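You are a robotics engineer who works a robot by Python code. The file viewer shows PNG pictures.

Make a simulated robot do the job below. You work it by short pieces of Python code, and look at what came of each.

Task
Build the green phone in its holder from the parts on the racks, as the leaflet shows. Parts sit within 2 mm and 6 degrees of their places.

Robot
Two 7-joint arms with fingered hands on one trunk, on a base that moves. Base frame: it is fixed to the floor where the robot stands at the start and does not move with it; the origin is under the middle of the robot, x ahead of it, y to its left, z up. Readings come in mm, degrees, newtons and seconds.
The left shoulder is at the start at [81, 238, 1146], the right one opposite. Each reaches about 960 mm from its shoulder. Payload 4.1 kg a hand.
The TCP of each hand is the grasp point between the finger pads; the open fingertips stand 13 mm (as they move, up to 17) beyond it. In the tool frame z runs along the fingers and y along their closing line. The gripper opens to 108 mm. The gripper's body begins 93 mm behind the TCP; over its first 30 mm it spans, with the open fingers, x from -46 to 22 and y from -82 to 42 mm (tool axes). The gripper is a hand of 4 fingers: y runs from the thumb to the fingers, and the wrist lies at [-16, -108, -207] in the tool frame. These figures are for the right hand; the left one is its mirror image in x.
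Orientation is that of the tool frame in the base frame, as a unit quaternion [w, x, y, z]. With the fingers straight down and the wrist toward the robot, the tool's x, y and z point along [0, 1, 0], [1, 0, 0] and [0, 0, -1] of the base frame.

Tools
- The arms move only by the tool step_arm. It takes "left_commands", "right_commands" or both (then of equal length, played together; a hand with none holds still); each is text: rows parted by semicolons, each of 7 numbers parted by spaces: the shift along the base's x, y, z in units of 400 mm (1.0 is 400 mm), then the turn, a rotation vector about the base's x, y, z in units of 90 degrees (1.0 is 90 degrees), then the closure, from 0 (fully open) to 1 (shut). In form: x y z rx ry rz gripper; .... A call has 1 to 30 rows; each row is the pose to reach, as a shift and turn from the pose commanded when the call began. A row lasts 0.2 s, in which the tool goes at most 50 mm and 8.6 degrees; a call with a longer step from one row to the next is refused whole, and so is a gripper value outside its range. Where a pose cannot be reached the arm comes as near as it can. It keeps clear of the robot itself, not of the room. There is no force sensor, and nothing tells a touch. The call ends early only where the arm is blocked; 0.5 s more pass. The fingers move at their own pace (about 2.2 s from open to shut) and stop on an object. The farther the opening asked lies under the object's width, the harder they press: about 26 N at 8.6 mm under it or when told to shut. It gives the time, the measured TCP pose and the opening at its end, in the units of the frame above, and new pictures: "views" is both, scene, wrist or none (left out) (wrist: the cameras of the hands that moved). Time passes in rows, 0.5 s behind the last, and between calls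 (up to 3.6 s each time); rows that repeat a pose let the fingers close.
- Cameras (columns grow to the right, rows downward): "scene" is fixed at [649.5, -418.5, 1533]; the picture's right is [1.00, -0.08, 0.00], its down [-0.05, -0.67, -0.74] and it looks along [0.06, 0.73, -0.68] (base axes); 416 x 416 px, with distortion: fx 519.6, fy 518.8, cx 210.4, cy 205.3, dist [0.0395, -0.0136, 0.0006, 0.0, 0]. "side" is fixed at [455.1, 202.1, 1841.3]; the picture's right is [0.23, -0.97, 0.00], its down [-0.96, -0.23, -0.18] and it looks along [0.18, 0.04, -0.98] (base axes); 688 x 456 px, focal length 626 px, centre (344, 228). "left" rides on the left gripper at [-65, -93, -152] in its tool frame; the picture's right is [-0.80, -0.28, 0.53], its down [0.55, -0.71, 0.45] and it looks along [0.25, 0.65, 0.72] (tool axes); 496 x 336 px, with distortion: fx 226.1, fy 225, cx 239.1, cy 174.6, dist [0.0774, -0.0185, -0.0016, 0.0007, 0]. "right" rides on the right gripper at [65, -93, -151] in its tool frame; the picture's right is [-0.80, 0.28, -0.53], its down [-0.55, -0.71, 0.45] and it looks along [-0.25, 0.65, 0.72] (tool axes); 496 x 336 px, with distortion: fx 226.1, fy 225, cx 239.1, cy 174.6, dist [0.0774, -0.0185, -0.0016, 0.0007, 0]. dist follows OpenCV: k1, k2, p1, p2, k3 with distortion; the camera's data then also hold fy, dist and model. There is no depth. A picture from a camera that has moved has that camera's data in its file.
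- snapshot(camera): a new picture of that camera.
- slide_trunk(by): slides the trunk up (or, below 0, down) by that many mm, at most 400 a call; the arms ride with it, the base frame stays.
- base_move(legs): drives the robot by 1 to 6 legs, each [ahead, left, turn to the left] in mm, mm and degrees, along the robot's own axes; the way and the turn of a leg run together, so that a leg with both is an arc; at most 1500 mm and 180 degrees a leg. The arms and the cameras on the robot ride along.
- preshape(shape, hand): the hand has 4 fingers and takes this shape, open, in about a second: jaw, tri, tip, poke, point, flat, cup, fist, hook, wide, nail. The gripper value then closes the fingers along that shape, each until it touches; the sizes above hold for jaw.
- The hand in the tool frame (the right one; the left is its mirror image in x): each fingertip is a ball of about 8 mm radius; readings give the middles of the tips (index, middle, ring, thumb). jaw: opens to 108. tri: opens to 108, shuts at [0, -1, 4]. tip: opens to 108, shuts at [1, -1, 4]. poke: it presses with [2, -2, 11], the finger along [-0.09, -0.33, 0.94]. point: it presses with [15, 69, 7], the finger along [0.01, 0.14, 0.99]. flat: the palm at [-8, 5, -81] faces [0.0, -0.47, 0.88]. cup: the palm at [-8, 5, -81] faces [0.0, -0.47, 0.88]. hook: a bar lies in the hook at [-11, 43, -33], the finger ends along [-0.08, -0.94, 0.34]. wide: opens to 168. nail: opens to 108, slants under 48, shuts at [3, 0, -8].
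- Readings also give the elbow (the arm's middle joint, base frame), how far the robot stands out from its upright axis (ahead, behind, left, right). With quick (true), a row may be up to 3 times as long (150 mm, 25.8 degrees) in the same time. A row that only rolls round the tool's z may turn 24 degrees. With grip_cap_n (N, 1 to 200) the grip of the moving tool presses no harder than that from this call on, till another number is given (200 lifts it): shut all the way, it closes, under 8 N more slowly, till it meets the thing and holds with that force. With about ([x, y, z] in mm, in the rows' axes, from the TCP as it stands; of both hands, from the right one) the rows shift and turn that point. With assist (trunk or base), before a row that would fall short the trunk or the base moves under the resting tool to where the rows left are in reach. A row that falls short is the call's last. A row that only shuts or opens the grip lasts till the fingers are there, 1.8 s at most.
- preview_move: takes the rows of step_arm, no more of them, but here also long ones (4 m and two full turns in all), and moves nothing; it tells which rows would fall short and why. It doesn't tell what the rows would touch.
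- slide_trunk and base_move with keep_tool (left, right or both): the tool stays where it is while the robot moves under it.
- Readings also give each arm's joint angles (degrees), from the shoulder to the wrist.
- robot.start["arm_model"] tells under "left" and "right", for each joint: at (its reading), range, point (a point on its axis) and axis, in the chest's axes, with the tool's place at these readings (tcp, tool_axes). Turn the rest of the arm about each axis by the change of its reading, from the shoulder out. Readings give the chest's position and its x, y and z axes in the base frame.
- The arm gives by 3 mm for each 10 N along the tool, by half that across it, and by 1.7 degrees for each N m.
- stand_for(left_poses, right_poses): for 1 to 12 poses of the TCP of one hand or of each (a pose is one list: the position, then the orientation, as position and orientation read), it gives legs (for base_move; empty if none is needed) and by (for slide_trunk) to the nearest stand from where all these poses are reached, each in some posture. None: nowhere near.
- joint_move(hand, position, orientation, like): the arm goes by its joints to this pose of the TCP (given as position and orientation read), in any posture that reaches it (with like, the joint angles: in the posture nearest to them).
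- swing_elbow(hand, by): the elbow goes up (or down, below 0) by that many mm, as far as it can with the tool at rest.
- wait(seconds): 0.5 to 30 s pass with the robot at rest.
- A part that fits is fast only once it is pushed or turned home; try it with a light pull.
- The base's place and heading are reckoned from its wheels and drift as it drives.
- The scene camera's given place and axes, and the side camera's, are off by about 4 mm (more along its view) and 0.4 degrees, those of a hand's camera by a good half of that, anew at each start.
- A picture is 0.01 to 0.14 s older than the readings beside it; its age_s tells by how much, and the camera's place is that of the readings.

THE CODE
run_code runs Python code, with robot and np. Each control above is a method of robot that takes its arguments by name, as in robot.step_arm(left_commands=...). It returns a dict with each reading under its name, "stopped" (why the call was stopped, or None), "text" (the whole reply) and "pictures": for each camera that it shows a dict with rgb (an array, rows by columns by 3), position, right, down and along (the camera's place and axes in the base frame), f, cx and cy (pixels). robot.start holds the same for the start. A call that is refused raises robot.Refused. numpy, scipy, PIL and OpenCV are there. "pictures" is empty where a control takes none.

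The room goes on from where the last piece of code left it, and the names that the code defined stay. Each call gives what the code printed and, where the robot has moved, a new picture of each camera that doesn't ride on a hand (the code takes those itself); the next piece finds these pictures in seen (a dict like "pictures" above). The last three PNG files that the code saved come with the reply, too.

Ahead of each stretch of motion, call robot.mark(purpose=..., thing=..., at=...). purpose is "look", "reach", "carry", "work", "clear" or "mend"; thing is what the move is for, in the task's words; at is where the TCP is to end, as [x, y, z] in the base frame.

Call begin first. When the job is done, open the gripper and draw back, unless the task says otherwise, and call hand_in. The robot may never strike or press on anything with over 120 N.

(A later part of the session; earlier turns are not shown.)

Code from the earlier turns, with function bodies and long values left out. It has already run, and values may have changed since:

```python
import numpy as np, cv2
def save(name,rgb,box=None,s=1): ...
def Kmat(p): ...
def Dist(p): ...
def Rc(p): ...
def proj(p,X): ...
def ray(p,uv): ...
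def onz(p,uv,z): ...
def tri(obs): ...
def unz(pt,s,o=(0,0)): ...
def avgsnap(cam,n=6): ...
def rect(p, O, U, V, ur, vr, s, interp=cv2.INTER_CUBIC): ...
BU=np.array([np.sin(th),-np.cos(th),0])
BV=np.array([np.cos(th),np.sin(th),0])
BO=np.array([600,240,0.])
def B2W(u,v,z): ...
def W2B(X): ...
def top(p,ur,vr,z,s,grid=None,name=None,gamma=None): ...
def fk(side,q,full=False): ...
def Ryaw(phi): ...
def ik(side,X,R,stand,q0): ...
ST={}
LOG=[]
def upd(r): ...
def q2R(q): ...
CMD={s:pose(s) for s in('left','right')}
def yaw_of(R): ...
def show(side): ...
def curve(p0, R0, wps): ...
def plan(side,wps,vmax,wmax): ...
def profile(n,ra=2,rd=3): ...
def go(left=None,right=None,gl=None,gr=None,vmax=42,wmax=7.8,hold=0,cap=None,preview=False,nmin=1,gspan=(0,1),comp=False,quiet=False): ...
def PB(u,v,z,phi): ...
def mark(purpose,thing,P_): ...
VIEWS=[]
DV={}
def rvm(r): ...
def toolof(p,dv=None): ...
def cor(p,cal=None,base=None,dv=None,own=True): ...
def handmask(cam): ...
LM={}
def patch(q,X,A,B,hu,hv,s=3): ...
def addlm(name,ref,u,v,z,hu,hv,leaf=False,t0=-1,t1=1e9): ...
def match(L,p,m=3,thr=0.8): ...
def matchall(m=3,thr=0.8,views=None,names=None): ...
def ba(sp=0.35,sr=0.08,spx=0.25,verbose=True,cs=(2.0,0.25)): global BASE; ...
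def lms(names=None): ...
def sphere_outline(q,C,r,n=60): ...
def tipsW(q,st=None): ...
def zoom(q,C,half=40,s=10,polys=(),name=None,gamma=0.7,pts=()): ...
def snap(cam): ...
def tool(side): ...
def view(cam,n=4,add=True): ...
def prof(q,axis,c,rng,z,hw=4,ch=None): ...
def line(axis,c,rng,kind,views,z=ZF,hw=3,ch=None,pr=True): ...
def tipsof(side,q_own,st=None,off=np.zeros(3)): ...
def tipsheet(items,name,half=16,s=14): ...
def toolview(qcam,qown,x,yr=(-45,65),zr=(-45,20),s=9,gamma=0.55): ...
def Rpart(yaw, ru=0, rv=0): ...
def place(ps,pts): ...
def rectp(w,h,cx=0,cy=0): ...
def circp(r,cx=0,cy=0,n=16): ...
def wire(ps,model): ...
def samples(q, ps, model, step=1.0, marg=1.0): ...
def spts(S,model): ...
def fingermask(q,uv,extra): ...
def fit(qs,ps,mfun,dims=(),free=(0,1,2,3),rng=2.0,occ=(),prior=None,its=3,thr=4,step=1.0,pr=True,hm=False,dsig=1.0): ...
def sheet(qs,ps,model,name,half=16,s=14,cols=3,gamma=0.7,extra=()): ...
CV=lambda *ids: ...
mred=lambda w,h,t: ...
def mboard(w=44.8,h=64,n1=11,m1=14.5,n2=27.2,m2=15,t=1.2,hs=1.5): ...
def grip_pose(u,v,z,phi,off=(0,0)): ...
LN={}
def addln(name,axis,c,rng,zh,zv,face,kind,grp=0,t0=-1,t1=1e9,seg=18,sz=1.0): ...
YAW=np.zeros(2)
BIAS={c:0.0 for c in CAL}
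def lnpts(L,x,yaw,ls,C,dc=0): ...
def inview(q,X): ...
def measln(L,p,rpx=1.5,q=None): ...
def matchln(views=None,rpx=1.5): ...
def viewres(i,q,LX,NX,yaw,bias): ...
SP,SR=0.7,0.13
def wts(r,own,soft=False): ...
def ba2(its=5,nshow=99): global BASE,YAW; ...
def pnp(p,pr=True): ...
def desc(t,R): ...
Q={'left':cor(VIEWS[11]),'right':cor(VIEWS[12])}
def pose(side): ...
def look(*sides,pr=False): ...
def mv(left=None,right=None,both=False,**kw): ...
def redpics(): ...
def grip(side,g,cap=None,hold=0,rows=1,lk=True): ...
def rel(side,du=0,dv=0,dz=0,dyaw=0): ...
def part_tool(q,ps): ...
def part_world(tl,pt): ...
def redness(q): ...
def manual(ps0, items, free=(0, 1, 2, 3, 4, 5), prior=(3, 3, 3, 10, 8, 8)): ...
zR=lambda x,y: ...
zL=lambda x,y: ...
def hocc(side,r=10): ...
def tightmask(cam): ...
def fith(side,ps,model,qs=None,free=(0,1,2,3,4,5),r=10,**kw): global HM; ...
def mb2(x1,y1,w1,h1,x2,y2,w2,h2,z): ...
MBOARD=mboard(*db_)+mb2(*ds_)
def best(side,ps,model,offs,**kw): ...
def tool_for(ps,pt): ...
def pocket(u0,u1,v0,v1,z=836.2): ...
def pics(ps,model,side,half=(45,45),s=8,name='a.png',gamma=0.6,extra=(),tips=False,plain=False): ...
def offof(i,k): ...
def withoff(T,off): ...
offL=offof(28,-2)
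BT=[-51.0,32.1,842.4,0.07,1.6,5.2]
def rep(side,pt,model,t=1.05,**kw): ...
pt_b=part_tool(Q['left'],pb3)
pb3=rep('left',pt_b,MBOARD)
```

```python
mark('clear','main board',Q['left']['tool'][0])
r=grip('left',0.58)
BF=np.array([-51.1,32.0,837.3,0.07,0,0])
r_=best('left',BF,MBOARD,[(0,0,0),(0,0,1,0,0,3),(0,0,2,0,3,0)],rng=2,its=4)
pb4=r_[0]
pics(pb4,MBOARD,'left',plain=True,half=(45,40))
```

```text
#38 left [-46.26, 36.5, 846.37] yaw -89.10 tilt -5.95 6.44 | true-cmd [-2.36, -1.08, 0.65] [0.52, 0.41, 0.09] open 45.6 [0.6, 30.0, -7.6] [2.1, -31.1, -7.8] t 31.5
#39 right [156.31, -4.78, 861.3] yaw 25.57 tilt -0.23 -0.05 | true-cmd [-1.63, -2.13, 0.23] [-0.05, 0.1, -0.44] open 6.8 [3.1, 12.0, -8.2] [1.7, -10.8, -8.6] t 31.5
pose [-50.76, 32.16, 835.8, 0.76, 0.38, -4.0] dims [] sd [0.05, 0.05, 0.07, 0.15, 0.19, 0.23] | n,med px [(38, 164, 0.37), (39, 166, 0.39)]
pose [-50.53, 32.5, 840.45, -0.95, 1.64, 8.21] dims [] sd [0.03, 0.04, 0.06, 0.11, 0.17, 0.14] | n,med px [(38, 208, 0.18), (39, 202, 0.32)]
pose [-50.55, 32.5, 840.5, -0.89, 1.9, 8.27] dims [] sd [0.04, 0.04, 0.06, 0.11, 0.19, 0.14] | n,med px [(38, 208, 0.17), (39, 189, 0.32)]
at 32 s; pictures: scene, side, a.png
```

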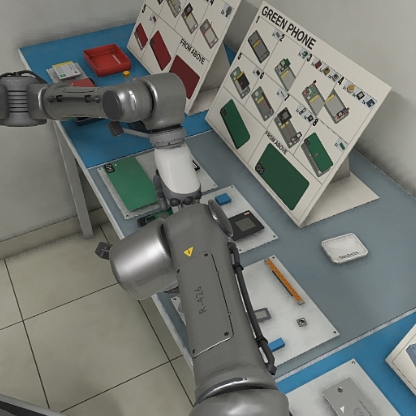

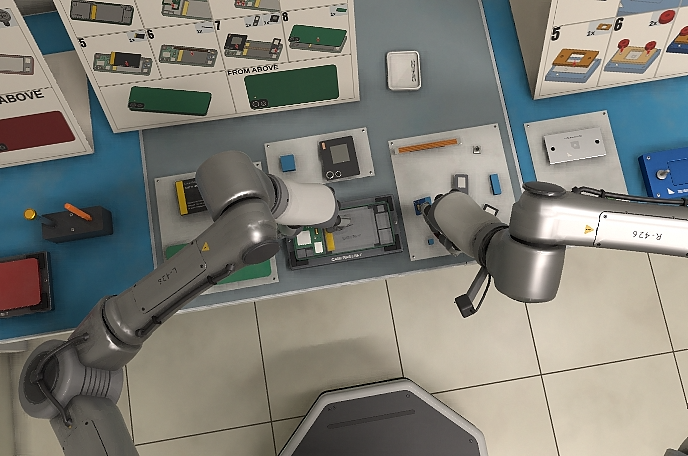

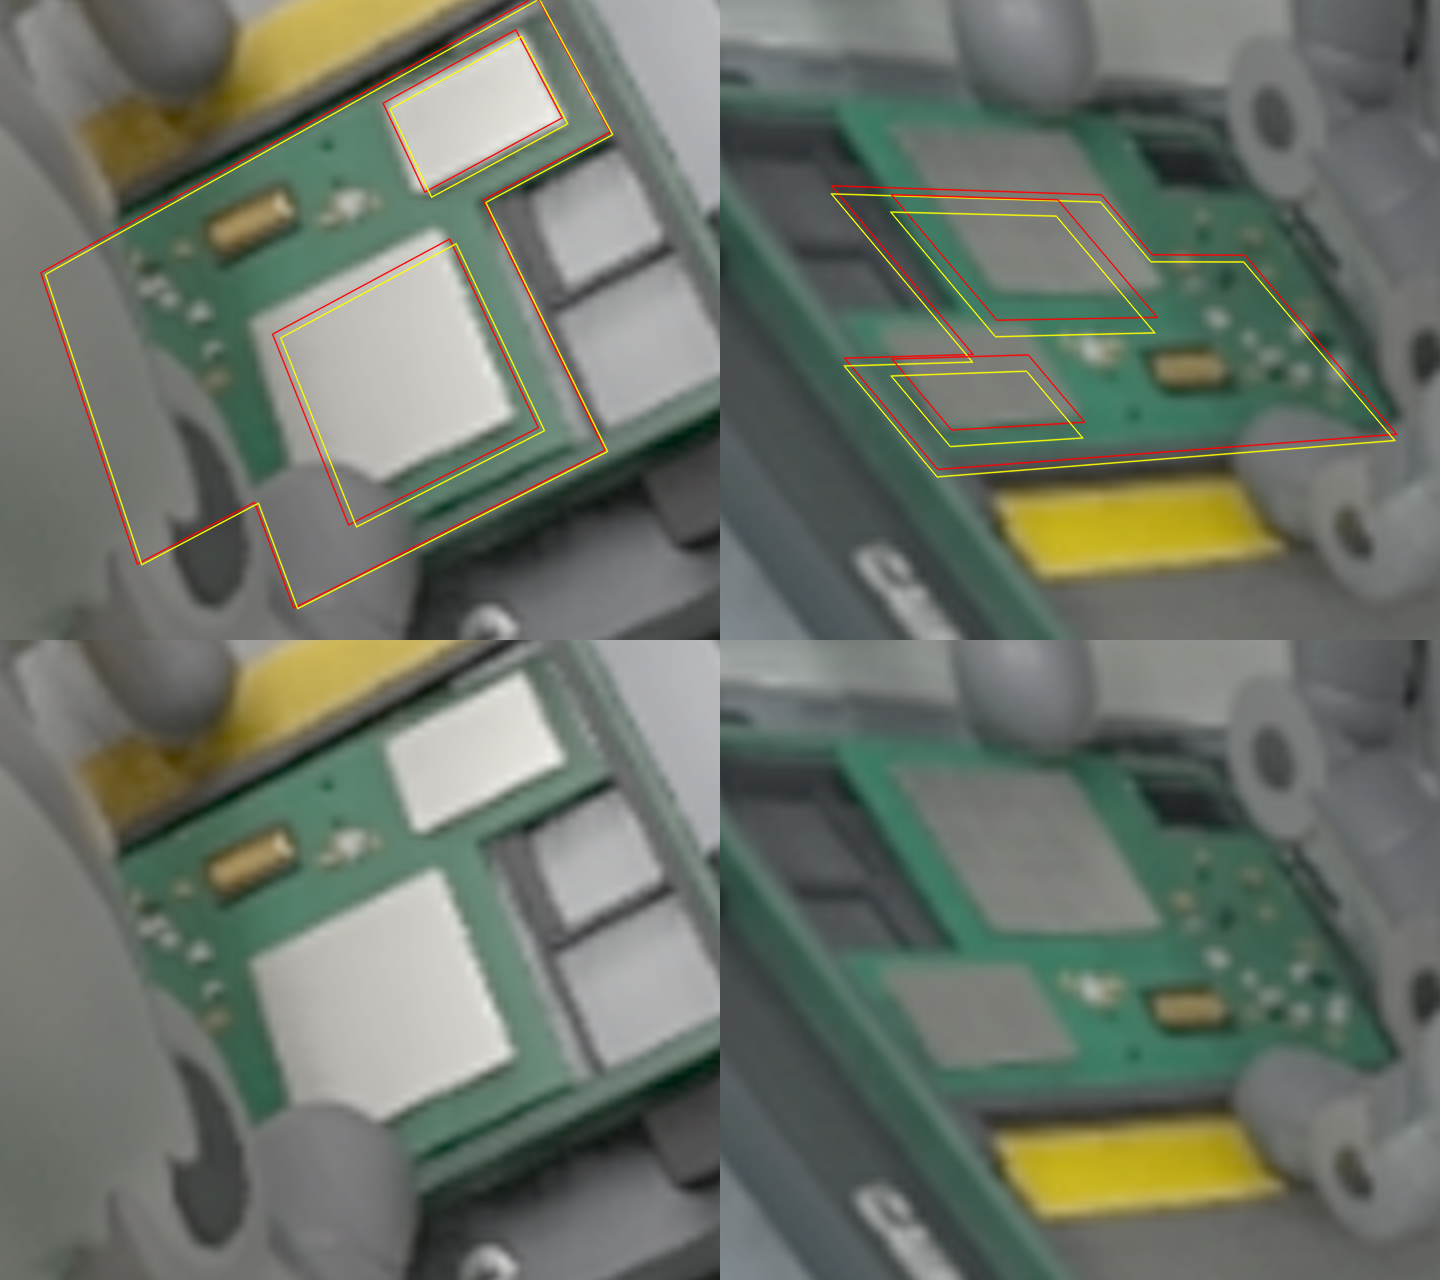

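```python
pb4=r_[1]; print(W2B(place(pb4,[(x,y,-1.05) for x,y in MBOARD[0][0]])).round(2).tolist())
r=grip('left',0.47)
r_=best('left',BF,MBOARD,[(0,0,0),(0,0,1.5,0,0,4),(0,0,3,0,1.5,8)],rng=2,its=4)
pb4=r_[0]
pics(pb4,MBOARD,'left',plain=True,half=(45,40))
```

```text
[[-46.12, 0.25, 837.82], [-28.92, -0.0, 835.33], [-27.73, 64.41, 837.02], [-61.56, 64.9, 841.92], [-61.83, 50.57, 841.54], [-72.71, 50.73, 843.12], [-73.36, 15.65, 842.2], [-45.85, 15.25, 838.22]]
#40 left [-46.72, 37.07, 848.68] yaw -89.07 tilt -5.67 5.79 | true-cmd [-2.82, -0.5, 2.96] [0.04, -0.1, 0.09] open 56.4 [-0.2, 34.1, -2.8] [3.2, -36.8, -4.1] t 32.6
#41 right [155.85, -5.0, 861.29] yaw 25.59 tilt -0.19 -0.05 | true-cmd [-2.09, -2.35, 0.22] [-0.03, 0.06, -0.41] open 6.8 [3.1, 12.0, -8.2] [1.7, -10.8, -8.6] t 32.6
pose [-50.85, 32.38, 838.11, -1.01, 1.36, 2.94] dims [] sd [0.04, 0.04, 0.08, 0.13, 0.17, 0.23] | n,med px [(40, 223, 0.22), (41, 140, 0.27)]
pose [-51.83, 31.81, 840.17, -1.22, -0.46, 4.88] dims [] sd [0.04, 0.04, 0.05, 0.1, 0.14, 0.16] | n,med px [(40, 227, 0.28), (41, 269, 0.35)]
pose [-51.98, 31.65, 840.48, -0.72, -0.19, 5.66] dims [] sd [0.03, 0.04, 0.04, 0.1, 0.13, 0.17] | n,med px [(40, 237, 0.31), (41, 269, 0.31)]
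at 33 s; pictures: scene, side, a.png
```

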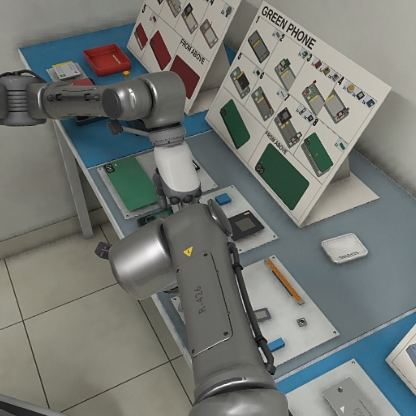

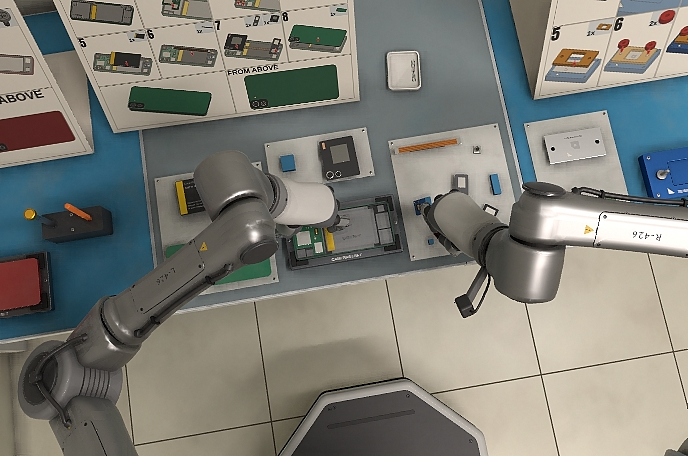

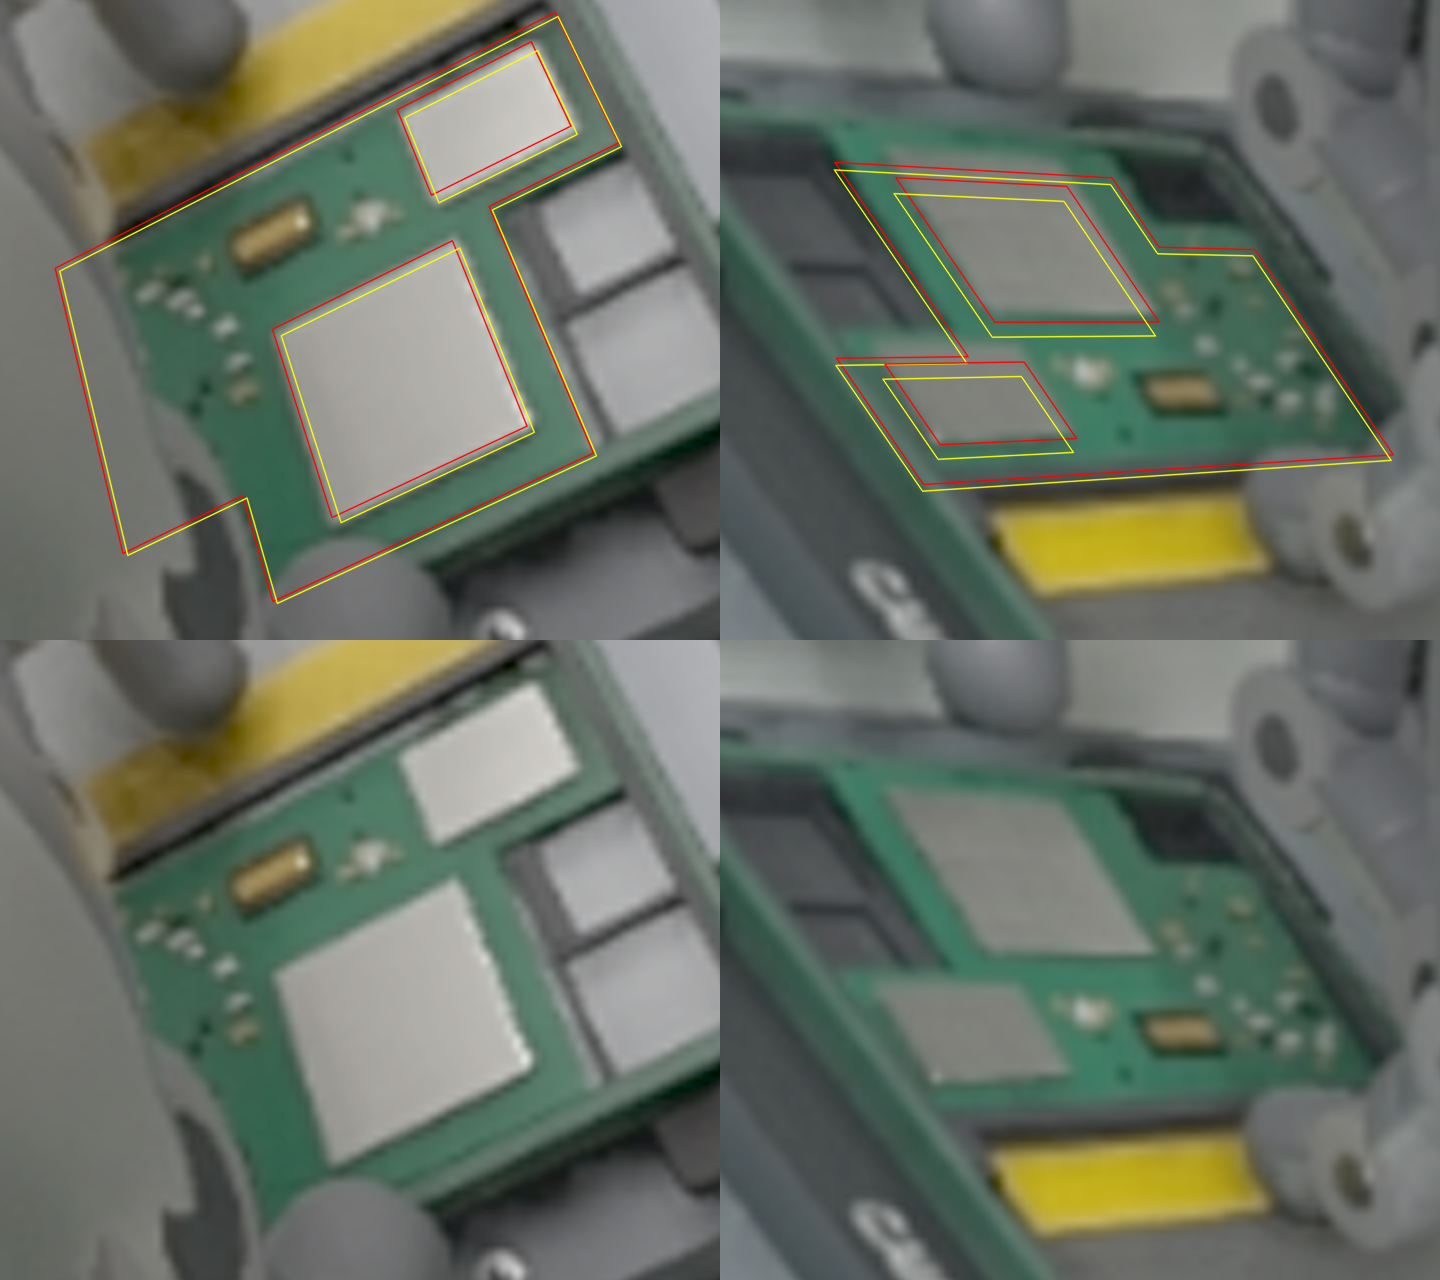

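```python
pb4=r_[2]
for k in range(2): pb4=fith('left',pb4,MBOARD,rng=1.2,its=4,r=8)
print(W2B(place(pb4,[(x,y,-1.05) for x,y in MBOARD[0][0]])).round(2).tolist())
pics(pb4,MBOARD,'left',plain=False,half=(45,40))
pnp(VIEWS[40]);pnp(VIEWS[41]);
```

```text
pose [-51.97, 31.72, 840.44, -0.77, -0.24, 5.38] dims [] sd [0.03, 0.03, 0.04, 0.09, 0.13, 0.16] | n,med px [(40, 229, 0.25), (41, 270, 0.26)]
pose [-51.97, 31.72, 840.44, -0.76, -0.27, 5.4] dims [] sd [0.03, 0.03, 0.04, 0.09, 0.13, 0.16] | n,med px [(40, 229, 0.26), (41, 271, 0.26)]
[[-47.3, -0.57, 839.1], [-30.0, -0.8, 837.47], [-29.16, 63.63, 837.08], [-63.19, 64.09, 840.29], [-63.38, 49.76, 840.38], [-74.33, 49.91, 841.41], [-74.78, 14.82, 841.63], [-47.11, 14.44, 839.01]]
pnp 40 left 26 med 0.16 dv [-0.0, -1.14, -1.08, 0.17, 0.09, -0.11] sd [0.08, 0.07, 0.15]
pnp 41 right 47 med 0.09 dv [-0.2, 0.43, 0.63, -0.04, 0.01, -0.09] sd [0.08, 0.09, 0.19]
at 33 s; pictures: a.png
```

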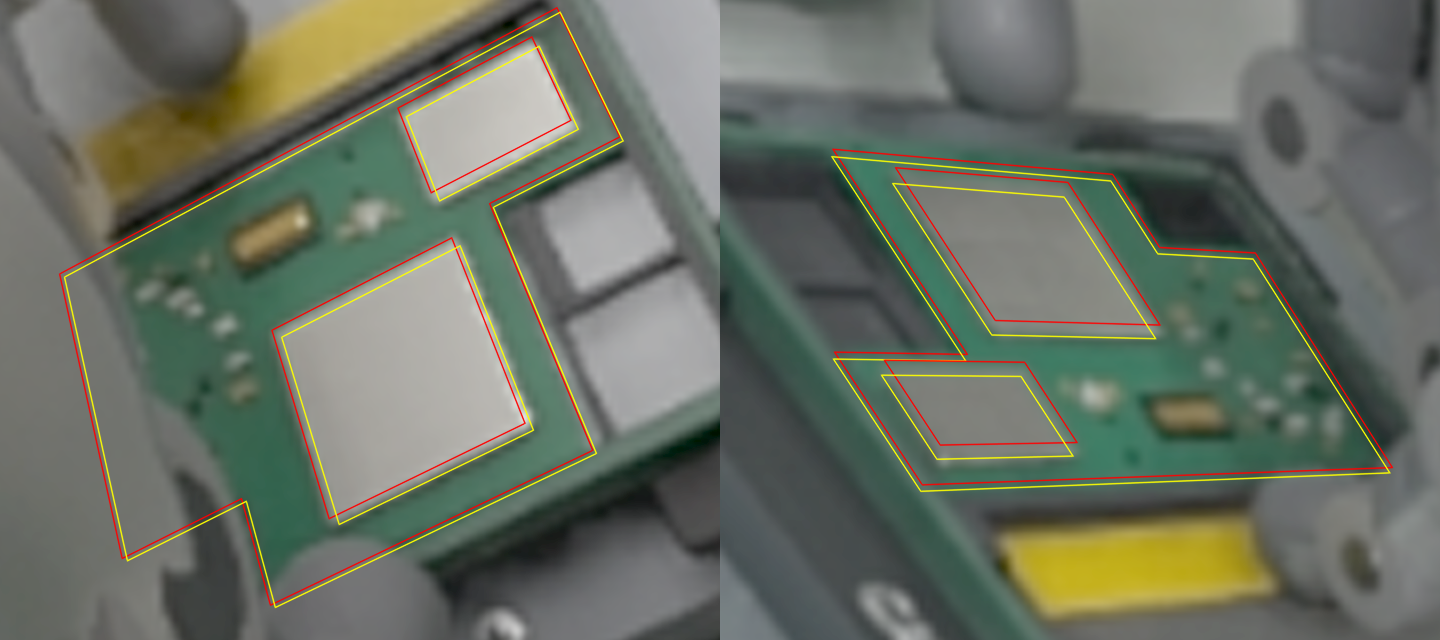

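```python
for i in(40,41,27,26):
    q=cor(VIEWS[i]); r,own=viewres(i,q,{n:L['X'] for n,L in LM.items() if 'sd' in L},{n:L['x'] for n,L in LN.items()},YAW,BIAS[q['cam']])
    d={}
    for a,o in zip(r,own): d.setdefault(o[1],[]).append(round(float(a),2))
    print(i,d)
SDn=cor(dict(avgsnap('side',3),cam='side')); SCn=cor(dict(avgsnap('scene',3),cam='scene'))
mbox=lambda w,h,t:[(rectp(w,h),-t,0)]
pp_,dd_=fit([cor(VIEWS[27]),SDn,SCn],[-70,157,830.3,0],mbox,(22,30,8),free=(0,1,2),rng=3,dsig=5,its=5)
sheet([cor(VIEWS[27]),SDn,SCn],pp_,mbox(*dd_),'a.png',half=22,s=10)
pp2,dd2=fit(CV(10,12,5,8,3,25),[144.5,-7,830.3,0],mbox,(7,7,8),free=(0,1,2),rng=1.5,dsig=5,its=4,occ=[(B2W(154,-4,824),6)])
save('b.png',VIEWS[40]['rgb'],None,2.5)
```

```text
40 {'l4': [-0.19, -0.61], 'tapeN': [-0.79, 0.11], 'mF': [0.04], 'rL': [-0.88], 'rR': [0.03, -0.32, -0.4, -0.44], 'rN': [-0.15, -0.13, -0.16, -0.02, 0.13], 'rF': [1.11, 1.08], 'lR': [0.67], 'tapeR': [0.06], 'camM': [-0.14], 'goldR': [-0.1], 'silF': [-0.08], 'spkF': [0.28], 'batR': [0.68, 0.62], 'brdR': [-0.01]}
41 {'m4': [-0.04, -0.05], 'r3': [0.15, 0.28], 'tapeN': [-0.07, -0.07], 'txtL': [0.12, 0.45], 'ribB': [-0.03, 0.0], 'pad': [-0.0, 0.12], 'lf2': [0.13, -0.34], 'lf3': [-0.08, 0.02], 'lf4': [0.0, -0.02], 'lf8': [-0.09, 0.05], 'lf15': [-0.04, -0.01], 'mR': [0.01, -0.02], 'mN': [-0.05, 0.12, -0.19], 'mF': [0.09, 0.05], 'rL': [0.27, 0.22], 'rN': [-0.1, 0.03], 'lR': [0.14, 0.01, 0.31, 0.24], 'tapeR': [0.0], 'camM': [-0.2], 'silF': [0.17], 'spkF': [-0.04], 'motN': [-0.01], 'batR': [-0.16, -0.08, -0.08], 'brdR': [-0.3, -0.31]}
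27 {'m4': [0.06, -0.05], 'r3': [0.0, 0.01], 'tapeN': [-0.03, -0.09], 'txtL': [0.01, 0.03], 'ribB': [0.01, 0.02], 'pad': [0.02, 0.04], 'lf2': [0.14, -0.01], 'lf3': [-0.02, 0.03], 'lf4': [0.05, 0.01], 'lf8': [0.01, -0.01], 'lf15': [-0.07, 0.04], 'mR': [0.04, -0.0], 'mN': [-0.24, -0.05, 0.27, -0.07], 'mF': [0.08, 0.04], 'rL': [-0.03, 0.04], 'rN': [0.01, 0.06], 'lR': [0.01, -0.12], 'tapeR': [0.05, 0.04, -0.01], 'camM': [0.05], 'goldR': [0.02], 'silF': [-0.05], 'spkF': [-0.05], 'motN': [-0.0], 'batR': [-0.09, -0.02, 0.03], 'brdR': [-0.17]}
26 {'l4': [-0.12, -0.0], 'txtL': [-0.14, -0.21], 'mF': [0.24], 'rL': [-0.55], 'rR': [0.12, -0.06, -0.09, -0.1], 'rN': [-0.11, 0.06, -0.11, -0.06], 'rF': [1.15], 'lR': [0.1, -0.03], 'tapeR': [0.03], 'camM': [-0.11], 'goldR': [-0.07], 'silF': [-0.25], 'spkF': [0.19], 'batR': [0.71]}
pose [-66.24, 162.31, 831.05, 0.0, 0.0, 0.0] dims [21.79, 25.51, 8.35] sd [0.1, 0.09, 0.15, 0.2, 0.19, 0.21] | n,med px [(27, 79, 0.09), (None, 81, 0.17), (None, 88, 0.07)]
pose [144.22, -7.92, 830.99, 0.0, 0.0, 0.0] dims [7.87, 8.1, 7.85] sd [0.08, 0.12, 0.29, 0.17, 0.25, 0.46] | n,med px [(10, 20, 0.06), (12, 21, 0.24), (5, 26, 0.12), (8, 19, 0.14), (3, 23, 0.11), (25, 21, 0.12)]
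at 33 s; pictures: a.png, b.png
```

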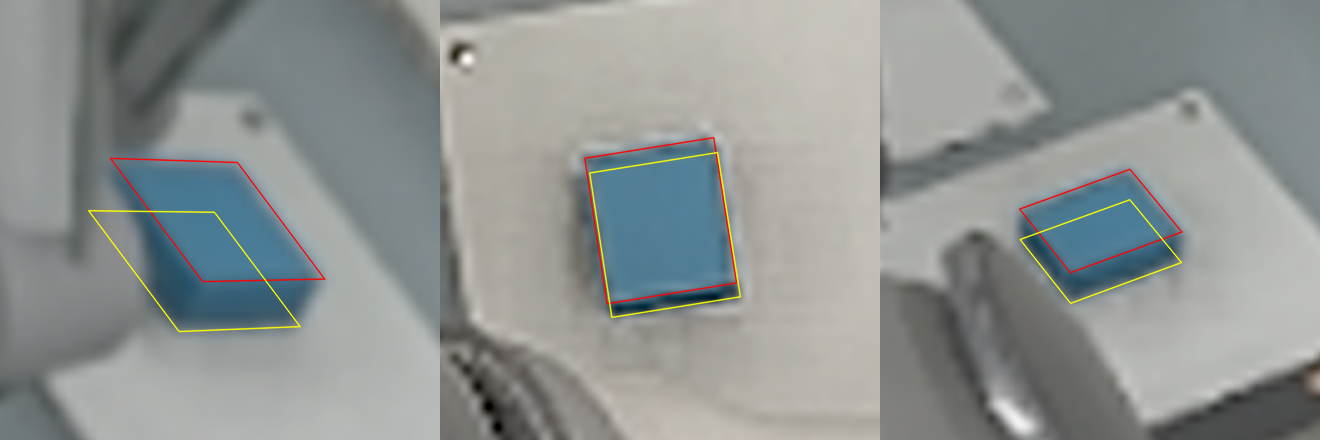

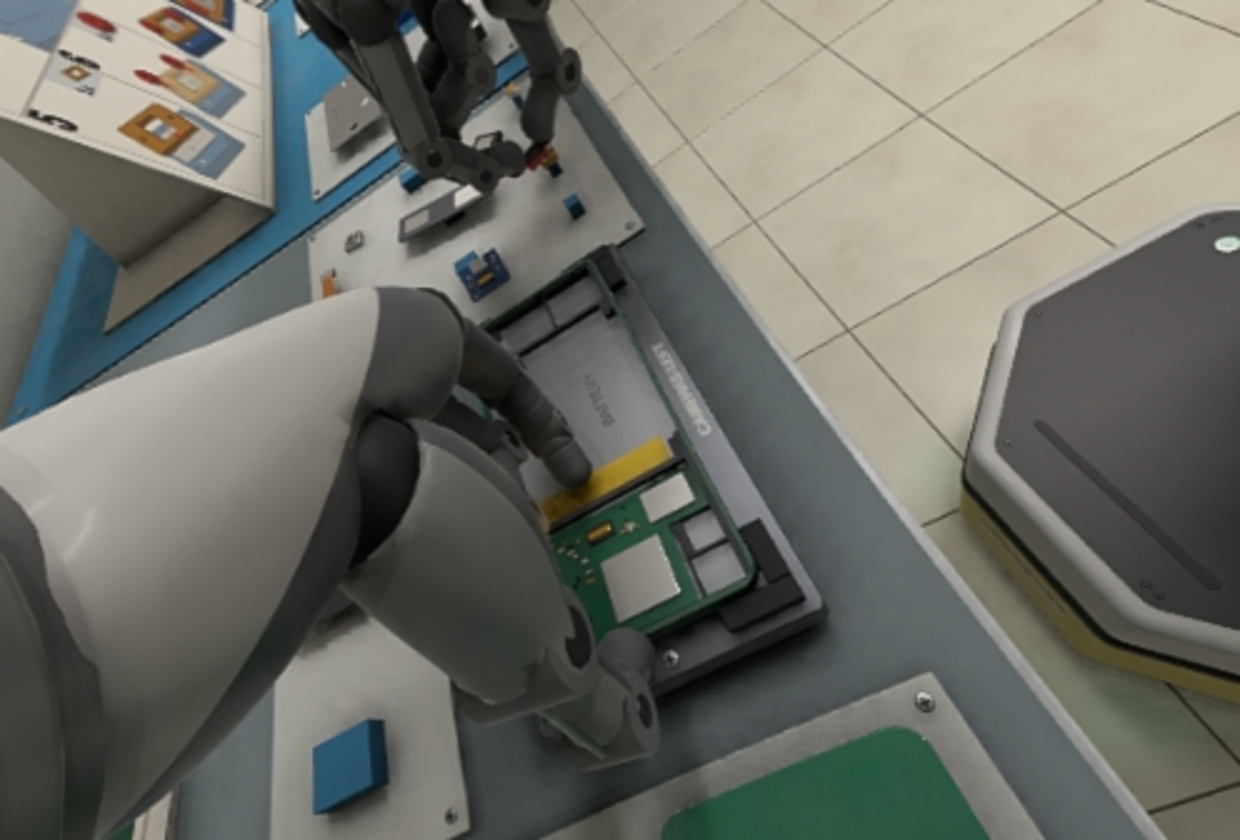

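```python
for n in('tapeF','tapeN','ribA','ribB','ribC'): LM[n]['grp']=1
for n in('sh1','sh2','con'): LM[n]['t1']=20
ZB,ZH=837.0,832.8
for nm,a in dict(kLn=('u',-85.3,(-10,10),-1,'-'),kLf=('u',-85.3,(54,75),-1,'-'),kRn=('u',93.5,(-10,10),1,'+'),kRf=('u',93.5,(54,75),1,'+'),
    kNl=('v',-12.6,(-83,-60),-1,'-'),kNr=('v',-12.6,(69,91),-1,'-'),kFl=('v',76.8,(-83,-60),1,'+'),kFr=('v',76.8,(69,91),1,'+'),
    kI1=('u',-57.8,(-11,-5.5),1,'+'),kI2=('u',66.3,(-11,-5.5),-1,'-'),kI3=('v',11.8,(-84,-79),1,'+'),kI4=('v',51.8,(-84,-79),-1,'-')).items():
    addln(nm,a[0],a[1],a[2],ZB,ZH,a[3],a[4],0,seg=11)
addln('tabN','v',-48,(-280,290),820.5,820.5,0,'-',0,seg=40)
PH={}; PHc=np.zeros(3)
def phcam(q,ph):
    if not np.any(ph): return q
    D=rvm([0,0,-ph[2]]); c=B2W(4,32,0); r=dict(q); r['position']=D@(q['position']-c-ph[0]*BU-ph[1]*BV)+c
    for k in('right','down','along'): r[k]=D@q[k]
    return r
def viewres(i,q,LX,NX,yaw,bias,ph=None):
    ph=PH.get(i,np.zeros(3)) if ph is None else ph; r=[];own=[]
    for g,qq in((0,q),(1,phcam(q,ph))):
        ks=[(n,L['obs'][i][0]) for n,L in LM.items() if i in L['obs'] and n in LX and L.get('grp',0)==g]
        if ks: r.append((proj(qq,np.array([LX[n] for n,_ in ks]))-np.array([u for _,u in ks])).ravel()); own+=[('p',n) for n,_ in ks for _2 in(0,1)]
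        C=W2B(qq['position']); X=[];E=[];Nn=[];sg=[]
        for n,L in LN.items():
            if i in L['obs'] and L['grp']==g:
                o=L['obs'][i]; X.append(lnpts(L,NX[n],yaw[g],[a[0] for a in o],C)); E+=[a[1] for a in o]; Nn+=[a[2] for a in o]; own+=[('l',n)]*len(o); sg+=[{'+':-1,'-':1}.get(L['kind'],0)]*len(o)
        if X: r.append(((proj(qq,np.vstack(X))-np.array(E))*np.array(Nn)).sum(1)+bias*np.array(sg))
    return (np.concatenate(r) if r else np.zeros(0)),own
def pnp(p,pr=True):
    i=p['id']; DV[i]=np.zeros(6); x=np.r_[np.zeros(6),PHc]; x0=x.copy(); sg=np.array([SP]*3+[SR]*3+[.3,.3,.2])
    for rp,m,soft in((2.2,3,True),(1.3,2,False)):
        matchall(m=m,thr=0.8,views=[p]); matchln([p],rp)
        LX={n:L['X'] for n,L in LM.items() if 'sd' in L}; NX={n:L['x'] for n,L in LN.items()}
        f=lambda x:viewres(i,cor(p,dv=x[:6]),LX,NX,YAW,BIAS[p['cam']],x[6:])
        for it in range(6):
            r,own=f(x); J=np.array([(f(x+1e-3*e)[0]-r)/1e-3 for e in np.eye(9)]).T; w=wts(r,own,soft and it<2); Jw=J*w[:,None]
            H=Jw.T@Jw+np.diag(1/sg**2); x=x-np.linalg.solve(H,Jw.T@(r*w)+(x-x0)/sg**2)
        DV[i]=x[:6]; PH[i]=x[6:]
    Cv=np.linalg.inv(H); t0=toolof(p,x[:6])[0]; Jt=np.array([(W2B(toolof(p,x[:6]+1e-3*e)[0])-W2B(t0))/1e-3 for e in np.eye(6)]).T
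    q=cor(p); q['info']='[n %d med %.2f sd %.2f ph %s]'%(len(r),np.median(np.abs(r)),np.sqrt(np.trace(Jt@Cv[:6,:6]@Jt.T)),x[6:].round(2).tolist())
    if pr: print('pnp',i,p['cam'],q['info'])
    return q
def look(*sides,pr=False):
    for s in sides:
        Q[s]=pnp(view(s),False); t,R=Q[s]['tool']; c,Rcm=CMD[s]
        print('#%d'%Q[s]['id'],s,desc(t,R),'| true-cmd',(W2B(t)-W2B(c)).round(2).tolist(),'open',ST[s+'_opening'],ST[s+'_fingertips'][0],ST[s+'_fingertips'][3],Q[s]['info'])
old={n:LN[n]['x'].copy() for n in('brdR','batR','camM','goldR','silF','spkF','redN','linF')}
ALL=VIEWS[:]; VIEWS_keep=[p for p in ALL if p['id']<=29]
VIEWS[:]=VIEWS_keep
matchln(rpx=2.0); ba2(its=4,nshow=0); matchall(m=2,thr=0.8); matchln(rpx=1.2); ba2(its=3,nshow=4)
VIEWS[:]=ALL
for n in old: print(n,old[n].round(2).tolist(),LN[n]['x'].round(2).tolist())
for n,L in LN.items():
    if n not in old: print(n,L['x'].round(2).tolist(),sum(len(o) for o in L['obs'].values()),end=' | ')
print()
for i in range(28,42): pnp(VIEWS[i])
```

```text
left [-1.63, -1.32, 1.33, 0.38, 0.19, -0.07] [0.43, 0.44, 0.38, 0.04, 0.04, 0.09] bias 0.01
right [1.38, 0.07, -1.14, -0.33, 0.03, -0.11] [0.46, 0.45, 0.38, 0.04, 0.04, 0.09] bias 0.01
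side [-1.59, 0.34, -3.92, -0.01, -0.02, 0.16] [1.14, 0.9, 1.26, 0.05, 0.06, 0.09] bias 0.01
scene [0.28, 5.43, 0.99, -0.28, 1.01, -0.08] [1.22, 1.02, 1.08, 0.04, 0.04, 0.09] bias -0.03
yaw [0.09, 0.04]
view 26 left pts 3 0.11 ln 37 0.10 [0.58, -0.23, 0.87, 0.21, 0.3, -0.04]
view 27 right pts 11 0.03 ln 38 0.04 [0.12, 0.06, -0.02, 0.06, 0.0, -0.01]
view 28 left pts 3 0.27 ln 35 0.10 [0.4, -0.42, 1.28, 0.17, 0.23, -0.0]
view 29 right pts 11 0.03 ln 43 0.04 [0.09, 0.03, -0.01, 0.06, -0.0, -0.02]
brdR [-28.14, 836.52, 836.33] [-28.16, 835.93, 836.17]
batR [60.75, 836.62, 836.55] [60.8, 836.35, 836.55]
camM [-59.99, 836.66, 836.45] [-59.86, 836.38, 836.45]
goldR [-47.37, 836.75, 836.45] [-47.25, 836.47, 836.45]
silF [13.89, 836.5, 836.45] [13.65, 836.29, 836.45]
spkF [24.78, 836.62, 836.45] [24.58, 836.52, 836.45]
redN [50.74, 836.71, 836.45] [50.47, 836.49, 836.45]
linF [64.57, 840.92, 836.01] [64.18, 840.32, 835.89]
mL [-100.66, 821.84, 821.82] 24 | mR [74.12, 821.55, 821.6] 50 | mN [118.9, 822.2, 821.37] 145 | mF [204.64, 821.82, 821.5] 70 | rL [106.78, 822.91, 821.5] 98 | rR [295.86, 823.38, 821.11] 95 | rN [-33.32, 820.59, 821.17] 127 | rF [174.51, 822.01, 821.5] 69 | lL [-291.1, 821.55, 822.11] 14 | lR [-111.23, 821.67, 821.28] 141 | lN [-31.47, 822.2, 821.29] 23 | lF [174.7, 821.73, 821.5] 33 | tapeR [-13.08, 835.61, 836.3] 88 | redR [-63.63, 836.53, 836.45] 25 | motN [52.22, 836.0, 836.45] 30 | kLn [-85.48, 837.28, 834.25] 42 | kLf [-85.44, 837.68, 834.28] 34 | kRn [93.28, 836.86, 834.04] 29 | kRf [93.18, 837.25, 832.93] 27 | kNl [-12.71, 837.36, 832.8] 28 | kNr [-12.21, 837.42, 827.66] 44 | kFl [76.62, 837.37, 836.35] 45 | kFr [76.63, 837.4, 834.92] 53 | kI1 [-58.18, 837.6, 833.26] 8 | kI2 [66.01, 837.0, 833.38] 7 | kI3 [12.07, 836.84, 833.95] 4 | kI4 [51.74, 837.0,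 832.93] 3 | tabN [-49.59, 817.5, 820.5] 180 | 
pnp 28 left [n 40 med 0.08 sd 0.12 ph [0.16, -0.23, -0.15]]
pnp 29 right [n 65 med 0.03 sd 0.18 ph [0.01, 0.07, 0.03]]
pnp 30 left [n 41 med 0.09 sd 0.12 ph [-0.02, -0.58, -0.11]]
pnp 31 right [n 62 med 0.04 sd 0.18 ph [-0.03, -0.21, -0.03]]
pnp 32 left [n 43 med 0.08 sd 0.11 ph [0.04, -0.6, -0.13]]
pnp 33 right [n 63 med 0.04 sd 0.18 ph [-0.05, -0.33, 0.04]]
pnp 34 left [n 42 med 0.10 sd 0.12 ph [0.09, -0.51, -0.11]]
pnp 35 right [n 62 med 0.03 sd 0.18 ph [0.05, -0.24, 0.02]]
pnp 36 left [n 43 med 0.08 sd 0.11 ph [0.18, -0.54, -0.17]]
pnp 37 right [n 63 med 0.04 sd 0.18 ph [0.23, -0.35, 0.08]]
pnp 38 left [n 42 med 0.09 sd 0.11 ph [0.56, -0.4, -0.17]]
pnp 39 right [n 62 med 0.03 sd 0.18 ph [0.41, -0.2, 0.08]]
pnp 40 left [n 42 med 0.08 sd 0.11 ph [0.57, -0.33, -0.11]]
pnp 41 right [n 63 med 0.04 sd 0.18 ph [0.41, -0.19, 0.07]]
at 33 s; pictures: none, as the robot has not moved
```

```python
def resid(i):
    q=cor(VIEWS[i]); r,own=viewres(i,q,{n:L['X'] for n,L in LM.items() if 'sd' in L},{n:L['x'] for n,L in LN.items()},YAW,BIAS[q['cam']])
    d={}
    for a,o in zip(r,own): d.setdefault(o[1],[]).append(round(float(a),2))
    print(i,d)
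for i in(28,24,9,0,4,29,8): resid(i)
```

```text
28 {'r3': [-0.25, -0.57], 'l4': [0.01, 0.0], 'mF': [0.02], 'rL': [-1.58], 'rR': [-0.1, -0.08, -0.02, 0.0], 'rN': [0.01, 0.03, 0.01, -0.15, 0.08], 'rF': [1.13], 'lR': [0.33], 'kLn': [-0.17, 0.16], 'kRn': [0.14, -0.06], 'kNl': [0.0, 0.03], 'kNr': [0.33, 0.61], 'kI1': [-0.06], 'kI2': [0.01], 'tabN': [0.07, -0.01, -0.09, -0.14, -0.14, -0.16], 'tapeN': [-0.24, 0.75], 'camM': [-0.03], 'goldR': [-0.02], 'silF': [-0.04], 'spkF': [0.01], 'batR': [0.36]}
24 {'m3': [0.11, 0.05], 'lab': [-0.06, -0.02], 'mN': [0.03, -0.01, 0.02, 0.05, -0.19], 'rL': [0.03, -0.02], 'rR': [0.14, -0.08, -0.01, 0.11, 0.1], 'rN': [0.04, -0.05, 0.03, -0.08], 'rF': [-0.05, -0.01, -0.07, -0.01], 'lR': [-0.0, 0.0, -0.04, -0.09], 'kLn': [0.13, 0.03], 'kLf': [0.03, 0.1], 'kRn': [-0.05, 0.03], 'kRf': [0.36, -0.17], 'kNl': [-0.08, -0.16], 'kNr': [0.08], 'kFl': [-0.03, -0.01], 'kFr': [-0.01, 0.02], 'tabN': [0.05, 0.08, 0.05, -0.04], 'tapeN': [-0.07, 0.06], 'ribA': [0.09, 0.0], 'tapeR': [0.01, -0.0, -0.04], 'redR': [-0.02], 'camM': [-0.0], 'goldR': [0.03], 'redN': [0.04], 'silF': [0.03], 'spkF': [-0.04], 'motN': [-0.18], 'batR': [0.01, -0.03, -0.05], 'brdR': [0.01, -0.0, -0.04], 'linF': [0.05, 0.11]}
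9 {'m3': [0.1, -0.07], 'sh2': [-0.33, 0.02], 'lab': [0.01, -0.06], 'mL': [0.02], 'mN': [-0.0, -0.04, -0.01, 0.02, -0.17], 'rL': [0.04, 0.05], 'rR': [-0.62, -0.63, -0.56, -0.62, -0.64], 'rN': [0.0, 0.05, -0.09, -0.05, -0.1], 'rF': [0.05, 0.05, -0.01, -0.03], 'lR': [0.05, 0.07, 0.02, -0.01, -0.0], 'kLn': [-0.13, -0.03], 'kLf': [-0.15, -0.07], 'kRn': [-0.11, 0.17], 'kRf': [0.22, 0.01], 'kNl': [-0.44, -0.44], 'kNr': [0.13], 'kFl': [0.0, 0.01], 'kFr': [0.03, 0.03], 'tabN': [-0.07, -0.02, 0.18, 0.26, 0.19, 0.14, 0.02, -0.08, -0.16], 'tapeN': [-0.46, 0.16], 'ribA': [-0.02, 0.04], 'tapeR': [0.04, 0.04, 0.02], 'redR': [0.01], 'camM': [-0.07], 'goldR': [-0.02], 'redN': [0.03], 'silF': [0.06], 'spkF': [0.0], 'motN': [-0.01], 'batR': [0.06, 0.07, 0.03], 'brdR': [-0.01, -0.01, -0.0], 'linF': [-0.07, -0.05]}
0 {'m3': [-0.09, 0.05], 'm4': [-0.07, 0.08], 'r3': [0.06, -0.07], 'l2': [0.08, 0.04], 'txtL': [-0.24, -0.12], 'sh1': [-0.06, -0.06], 'sh2': [0.25, -0.22], 'pad': [-0.04, -0.01], 'logo': [0.08, 0.0], 'lab': [-0.11, 0.25], 'lf3': [-0.22, -0.04], 'lf4': [0.15, 0.09], 'lf8': [-0.02, -0.08], 'lf15': [-0.1, 0.06], 'lf17': [-0.1, 0.05], 'lf18': [-0.07, 0.06], 'lf19': [-0.01, -0.02], 'mL': [-0.2, -0.06], 'mR': [-0.05, -0.04], 'mN': [0.01, -0.03, 0.21, 0.07], 'mF': [-0.08, -0.04, -0.03, -0.04], 'rL': [-0.12, 0.03], 'rR': [0.71, 0.75, 0.67], 'rN': [0.14, 0.12, -0.01, 0.02], 'rF': [0.04, 0.01, 0.02, 0.09, -0.02, 0.04], 'lR': [-0.0, 0.17, 0.09, -0.0, 0.08, 0.02], 'lN': [0.07, -0.02, -0.06], 'kLn': [-0.1, 0.05], 'kLf': [0.1, 0.11], 'kRn': [-0.23, -0.33], 'kRf': [0.03, 0.06], 'kNl': [-0.06, -0.02], 'kNr': [-0.17, 0.2], 'kFl': [-0.04, 0.01], 'kFr': [-0.18, -0.08], 'kI1': [0.06], 'kI2': [-0.15], 'kI3': [0.0], 'kI4': [-0.01], 'tabN': [0.21, 0.04, -0.0, -0.03, -0.14, -0.04, -0.11, -0.09, -0.05, -0.1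, -0.14], 'tapeF': [0.21, 0.39], 'tapeN': [-0.35, -0.22], 'ribA': [-0.15, -0.01], 'tapeR': [0.02, -0.01, 0.01], 'redR': [0.01], 'camM': [-0.08], 'goldR': [-0.05], 'redN': [0.0], 'silF': [0.15], 'spkF': [0.25], 'motN': [0.08], 'batR': [-0.11, -0.12, -0.07], 'brdR': [0.03, 0.06, 0.09], 'linF': [0.1, -0.02]}
4 {'m1': [-0.1, 0.06], 'm3': [0.02, -0.03], 'm4': [-0.0, -0.05], 'r1': [-0.11, 0.05], 'r2': [-0.01, -0.04], 'r3': [-0.12, 0.14], 'l2': [0.02, 0.01], 'l4': [0.01, 0.14], 'sh1': [-0.02, -0.11], 'sh2': [0.02, -0.28], 'pad': [-0.03, -0.06], 'logo': [-0.0, 0.02], 'byN': [0.04, 0.08], 'lens': [-0.06, -0.02], 'lab': [-0.28, 0.11], 'lf0': [0.02, 0.01], 'lf1': [-0.01, 0.01], 'lf2': [-0.13, 0.11], 'lf3': [-0.1, -0.09], 'lf4': [0.17, 0.06], 'lf5': [0.01, 0.04], 'lf6': [0.04, 0.03], 'lf7': [-0.07, 0.05], 'lf8': [0.07, -0.15], 'lf9': [0.0, -0.0], 'lf10': [-0.0, 0.06], 'lf15': [-0.08, 0.01], 'lf16': [-0.02, -0.01], 'lf17': [0.02, -0.07], 'lf18': [0.05, -0.05], 'lf19': [0.0, -0.07], 'mL': [-0.06, 0.02], 'mR': [0.06, 0.08], 'mN': [0.09, -0.04, 0.05, 0.17, 0.01], 'mF': [-0.05, -0.06, -0.05, -0.05, -0.02], 'rL': [-0.11, -0.12, -0.04, -0.05, -0.08, -0.05], 'rR': [0.62, 0.67, 0.7, 0.69], 'rN': [0.04], 'rF': [-0.01, 0.02, -0.0, -0.01, 0.0, 0.01], 'lL': [-0.11, 0.02], 'lR': [-0.07, -0.13, 0.01, -0.0, -0.02, -0.06], 'lN': [-0.03, 0.03, 0.02, -0.07, -0.05], 'lF': [-0.1, -0.13, -0.06], 'kLn': [0.07, 0.09], 'kLf': [0.2, 0.26], 'kNl': [-0.06, -0.0], 'kNr': [-0.49, -0.44], 'kFl': [-0.49, -0.47], 'kFr': [-0.19, -0.24], 'kI1': [0.06], 'kI2': [-0.09], 'tabN': [0.05, 0.06, 0.05, 0.0, 0.04, -0.03, -0.07, -0.07], 'tapeF': [-0.01, 0.07], 'tapeN': [-0.03, -0.33], 'ribA': [-0.03, -0.05], 'tapeR': [-0.05, -0.04, -0.01], 'redR': [0.07], 'camM': [-0.19], 'goldR': [0.01], 'silF': [0.06], 'spkF': [0.17], 'motN':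 [0.05], 'batR': [0.07, 0.12, 0.08], 'brdR': [0.08, 0.12, 0.23], 'linF': [0.11, 0.09]}
29 {'m4': [-0.0, -0.04], 'r3': [-0.12, 0.03], 'txtL': [-0.06, -0.02], 'pad': [-0.0, 0.02], 'lf2': [0.12, -0.04], 'lf3': [-0.02, 0.03], 'lf4': [0.03, 0.02], 'lf8': [-0.04, 0.04], 'lf15': [0.03, 0.02], 'mR': [0.0, 0.0], 'mN': [-0.02, 0.17, -0.13], 'mF': [0.07, 0.0], 'rL': [-0.06, 0.05], 'rN': [-0.01, -0.01], 'lR': [0.0, -0.1, -0.02, 0.2], 'kLn': [-0.01, 0.08], 'kNr': [0.04, 0.0], 'kFl': [0.01, -0.05], 'kFr': [-0.06, 0.09], 'tabN': [-0.04, -0.01, -0.02, 0.03, 0.01, 0.07], 'tapeN': [-0.15, 0.01], 'ribB': [0.05, 0.02], 'tapeR': [0.09, 0.02, -0.06], 'redR': [-1.0], 'camM': [0.06], 'redN': [-1.37], 'silF': [0.06], 'spkF': [0.0], 'motN': [-0.01], 'batR': [-0.04, 0.01, 0.06], 'brdR': [-0.17, -0.01]}
8 {'m1': [0.1, 0.05], 'm2': [-0.05, 0.16], 'm3': [0.06, 0.02], 'm4': [0.0, 0.09], 'r3': [-0.1, 0.08], 'r4': [0.02, 0.11], 'l1': [0.05, -0.01], 'l2': [0.05, -0.01], 'l3': [-0.01, -0.07], 'l4': [-0.33, 0.07], 'txtL': [0.11, -0.19], 'txtR': [-0.0, -0.0], 'sh1': [0.02, -0.06], 'sh2': [0.12, 0.18], 'con': [0.01, -0.01], 'pad': [-0.07, 0.07], 'ring': [0.0, 0.0], 'bar': [0.02, -0.02], 'logo': [0.05, -0.02], 'byF': [0.13, -0.03], 'byN': [0.11, -0.05], 'lens': [0.02, 0.04], 'spk': [-0.03, 0.01], 'lf0': [-0.05, 0.03], 'lf1': [-0.04, 0.06], 'lf4': [-0.24, -0.02], 'lf5': [-0.02, 0.01], 'lf6': [-0.05, 0.06], 'lf8': [-0.43, -0.02], 'lf9': [-0.01, -0.02], 'lf10': [0.04, -0.01], 'lf11': [0.01, 0.02], 'lf12': [-0.1, 0.03], 'lf13': [0.08, -0.11], 'lf14': [-0.27, 0.73], 'lf15': [-0.1, 0.09], 'mL': [-0.06, 0.04], 'mR': [-0.02, 0.03], 'mN': [-0.06, -0.15, 0.04, 0.23, -0.02], 'mF': [0.05, 0.06, 0.03, 0.02, 0.01], 'rL': [-0.08, -0.09], 'rR': [0.01, 0.01, -0.01, -0.05], 'rN': [-0.04, -0.01, -0.09, -0.09, -0.0, -0.08], 'lL':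 [0.08, 0.04, 0.0, -0.01], 'lR': [-0.11, -0.0, 0.03, -0.01, 0.03, 0.0], 'lN': [0.11, 0.06, 0.04, -0.03, -0.04], 'lF': [0.07, 0.06, -0.03, 0.06, 0.02], 'kLn': [0.08, -0.01], 'kLf': [-0.05, -0.06], 'kRn': [0.09, -0.0], 'kNl': [0.05, 0.06], 'kNr': [-0.16, -0.15], 'kFl': [-0.13, 0.16], 'kFr': [-1.43], 'kI1': [-0.01], 'kI2': [0.01], 'kI4': [-0.0], 'tabN': [-0.06, -0.03, 0.03, 0.08, -0.03, -0.12, -0.1, -0.07, -0.02, -0.02, -0.03, -0.05, 0.02, 0.04], 'tapeF': [0.03, -0.02], 'tapeN': [0.42, -0.26], 'ribA': [0.13, -0.01], 'ribB': [0.09, -0.11], 'ribC': [0.01, -0.0], 'tapeR': [-0.05, -0.07, -0.02], 'redR': [0.16], 'camM': [0.13], 'goldR': [0.03], 'redN': [0.15], 'silF': [0.05], 'spkF': [0.18], 'motN': [0.17], 'batR': [0.18, 0.17, 0.15], 'brdR': [-0.05, -0.02, 0.01], 'linF': [-0.01, -0.06]}
at 33 s; pictures: none, as the robot has not moved
```

```python
for n in('rR','kNr','kFr','kFl'): LN.pop(n)
for n in('tapeN','tapeF'): LM.pop(n)
ALL=VIEWS[:]; VIEWS[:]=[p for p in ALL if p['id']<=29]; PH.clear()
ba2(its=4,nshow=0); VIEWS[:]=ALL
for n in old: print(n,LN[n]['x'].round(2).tolist(),end=' ')
print(LN['redR']['x'],LN['motN']['x'],YAW)
Q['left']=pnp(VIEWS[40]); Q['right']=pnp(VIEWS[41]); PHc=(PH[40]+PH[41])/2
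pb4=fith('left',pb4,MBOARD,rng=1.2,its=4,r=8)
offL=(offL[0]+0.3*BU+0.6*BV,offL[1])
A=withoff(PB(-44.5,32,852.0,-90),offL); B=withoff(PB(-35,31,851.2,-90),offL)
mark('mend','main board',PB(-35,31,851.2,-90))
mv(left=[A,B],comp=False,vmax=3,wmax=3,both=True)
BF=np.array([-50.7,31.5,837.3,0.07,0,0])
r_=best('left',BF,MBOARD,[(0,0,0),(0,0,1.5,0,0,2),(0,0,3,0,0,5)],rng=2,its=4)
pb5=r_[0]
pics(pb5,MBOARD,'left',plain=True,half=(45,40))
```

```text
brdR [-28.0, 835.83, 836.13] batR [61.02, 836.39, 836.55] camM [-59.69, 836.28, 836.45] goldR [-47.07, 836.38, 836.45] silF [13.49, 836.56, 836.45] spkF [24.35, 836.74, 836.45] redN [50.31, 836.65, 836.45] linF [64.08, 840.73, 835.92] [-63.5 836.4 836.5] [ 52.  836.1 836.5] [0.1 0.1]
pnp 40 left [n 32 med 0.05 sd 0.12 ph [0.41, -0.37, 0.01]]
pnp 41 right [n 55 med 0.04 sd 0.21 ph [0.41, -0.23, 0.08]]
pose [-51.33, 31.1, 840.19, -0.87, -0.11, 5.34] dims [] sd [0.03, 0.04, 0.04, 0.09, 0.13, 0.16] | n,med px [(40, 232, 0.25), (41, 272, 0.27)]
#42 left [-38.08, 30.64, 851.88] yaw -89.56 tilt -0.05 0.07 | true-cmd [-5.91, -1.09, 1.26] open 57.6 [0.0, 36.3, -3.3] [4.5, -39.9, -4.3] [n 35 med 0.07 sd 0.11 ph [0.42, -0.46, 0.11]]
#43 right [155.54, -4.46, 860.66] yaw 25.67 tilt -0.14 0.02 | true-cmd [-2.39, -1.8, -0.41] open 6.8 [3.1, 12.0, -8.2] [1.7, -10.8, -8.6] [n 57 med 0.04 sd 0.20 ph [0.46, -0.34, 0.1]]
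pose [-50.7, 31.4, 839.28, -2.01, -0.95, 4.81] dims [] sd [0.04, 0.04, 0.05, 0.12, 0.14, 0.14] | n,med px [(42, 218, 0.27), (43, 231, 0.4)]
pose [-51.19, 31.05, 840.08, -0.98, -0.15, 5.68] dims [] sd [0.04, 0.04, 0.04, 0.1, 0.12, 0.15] | n,med px [(42, 216, 0.31), (43, 263, 0.29)]
pose [-51.2, 31.05, 840.1, -0.97, -0.11, 5.65] dims [] sd [0.04, 0.04, 0.04, 0.1, 0.12, 0.15] | n,med px [(42, 216, 0.31), (43, 262, 0.3)]
at 35 s; pictures: scene, side, a.png
```

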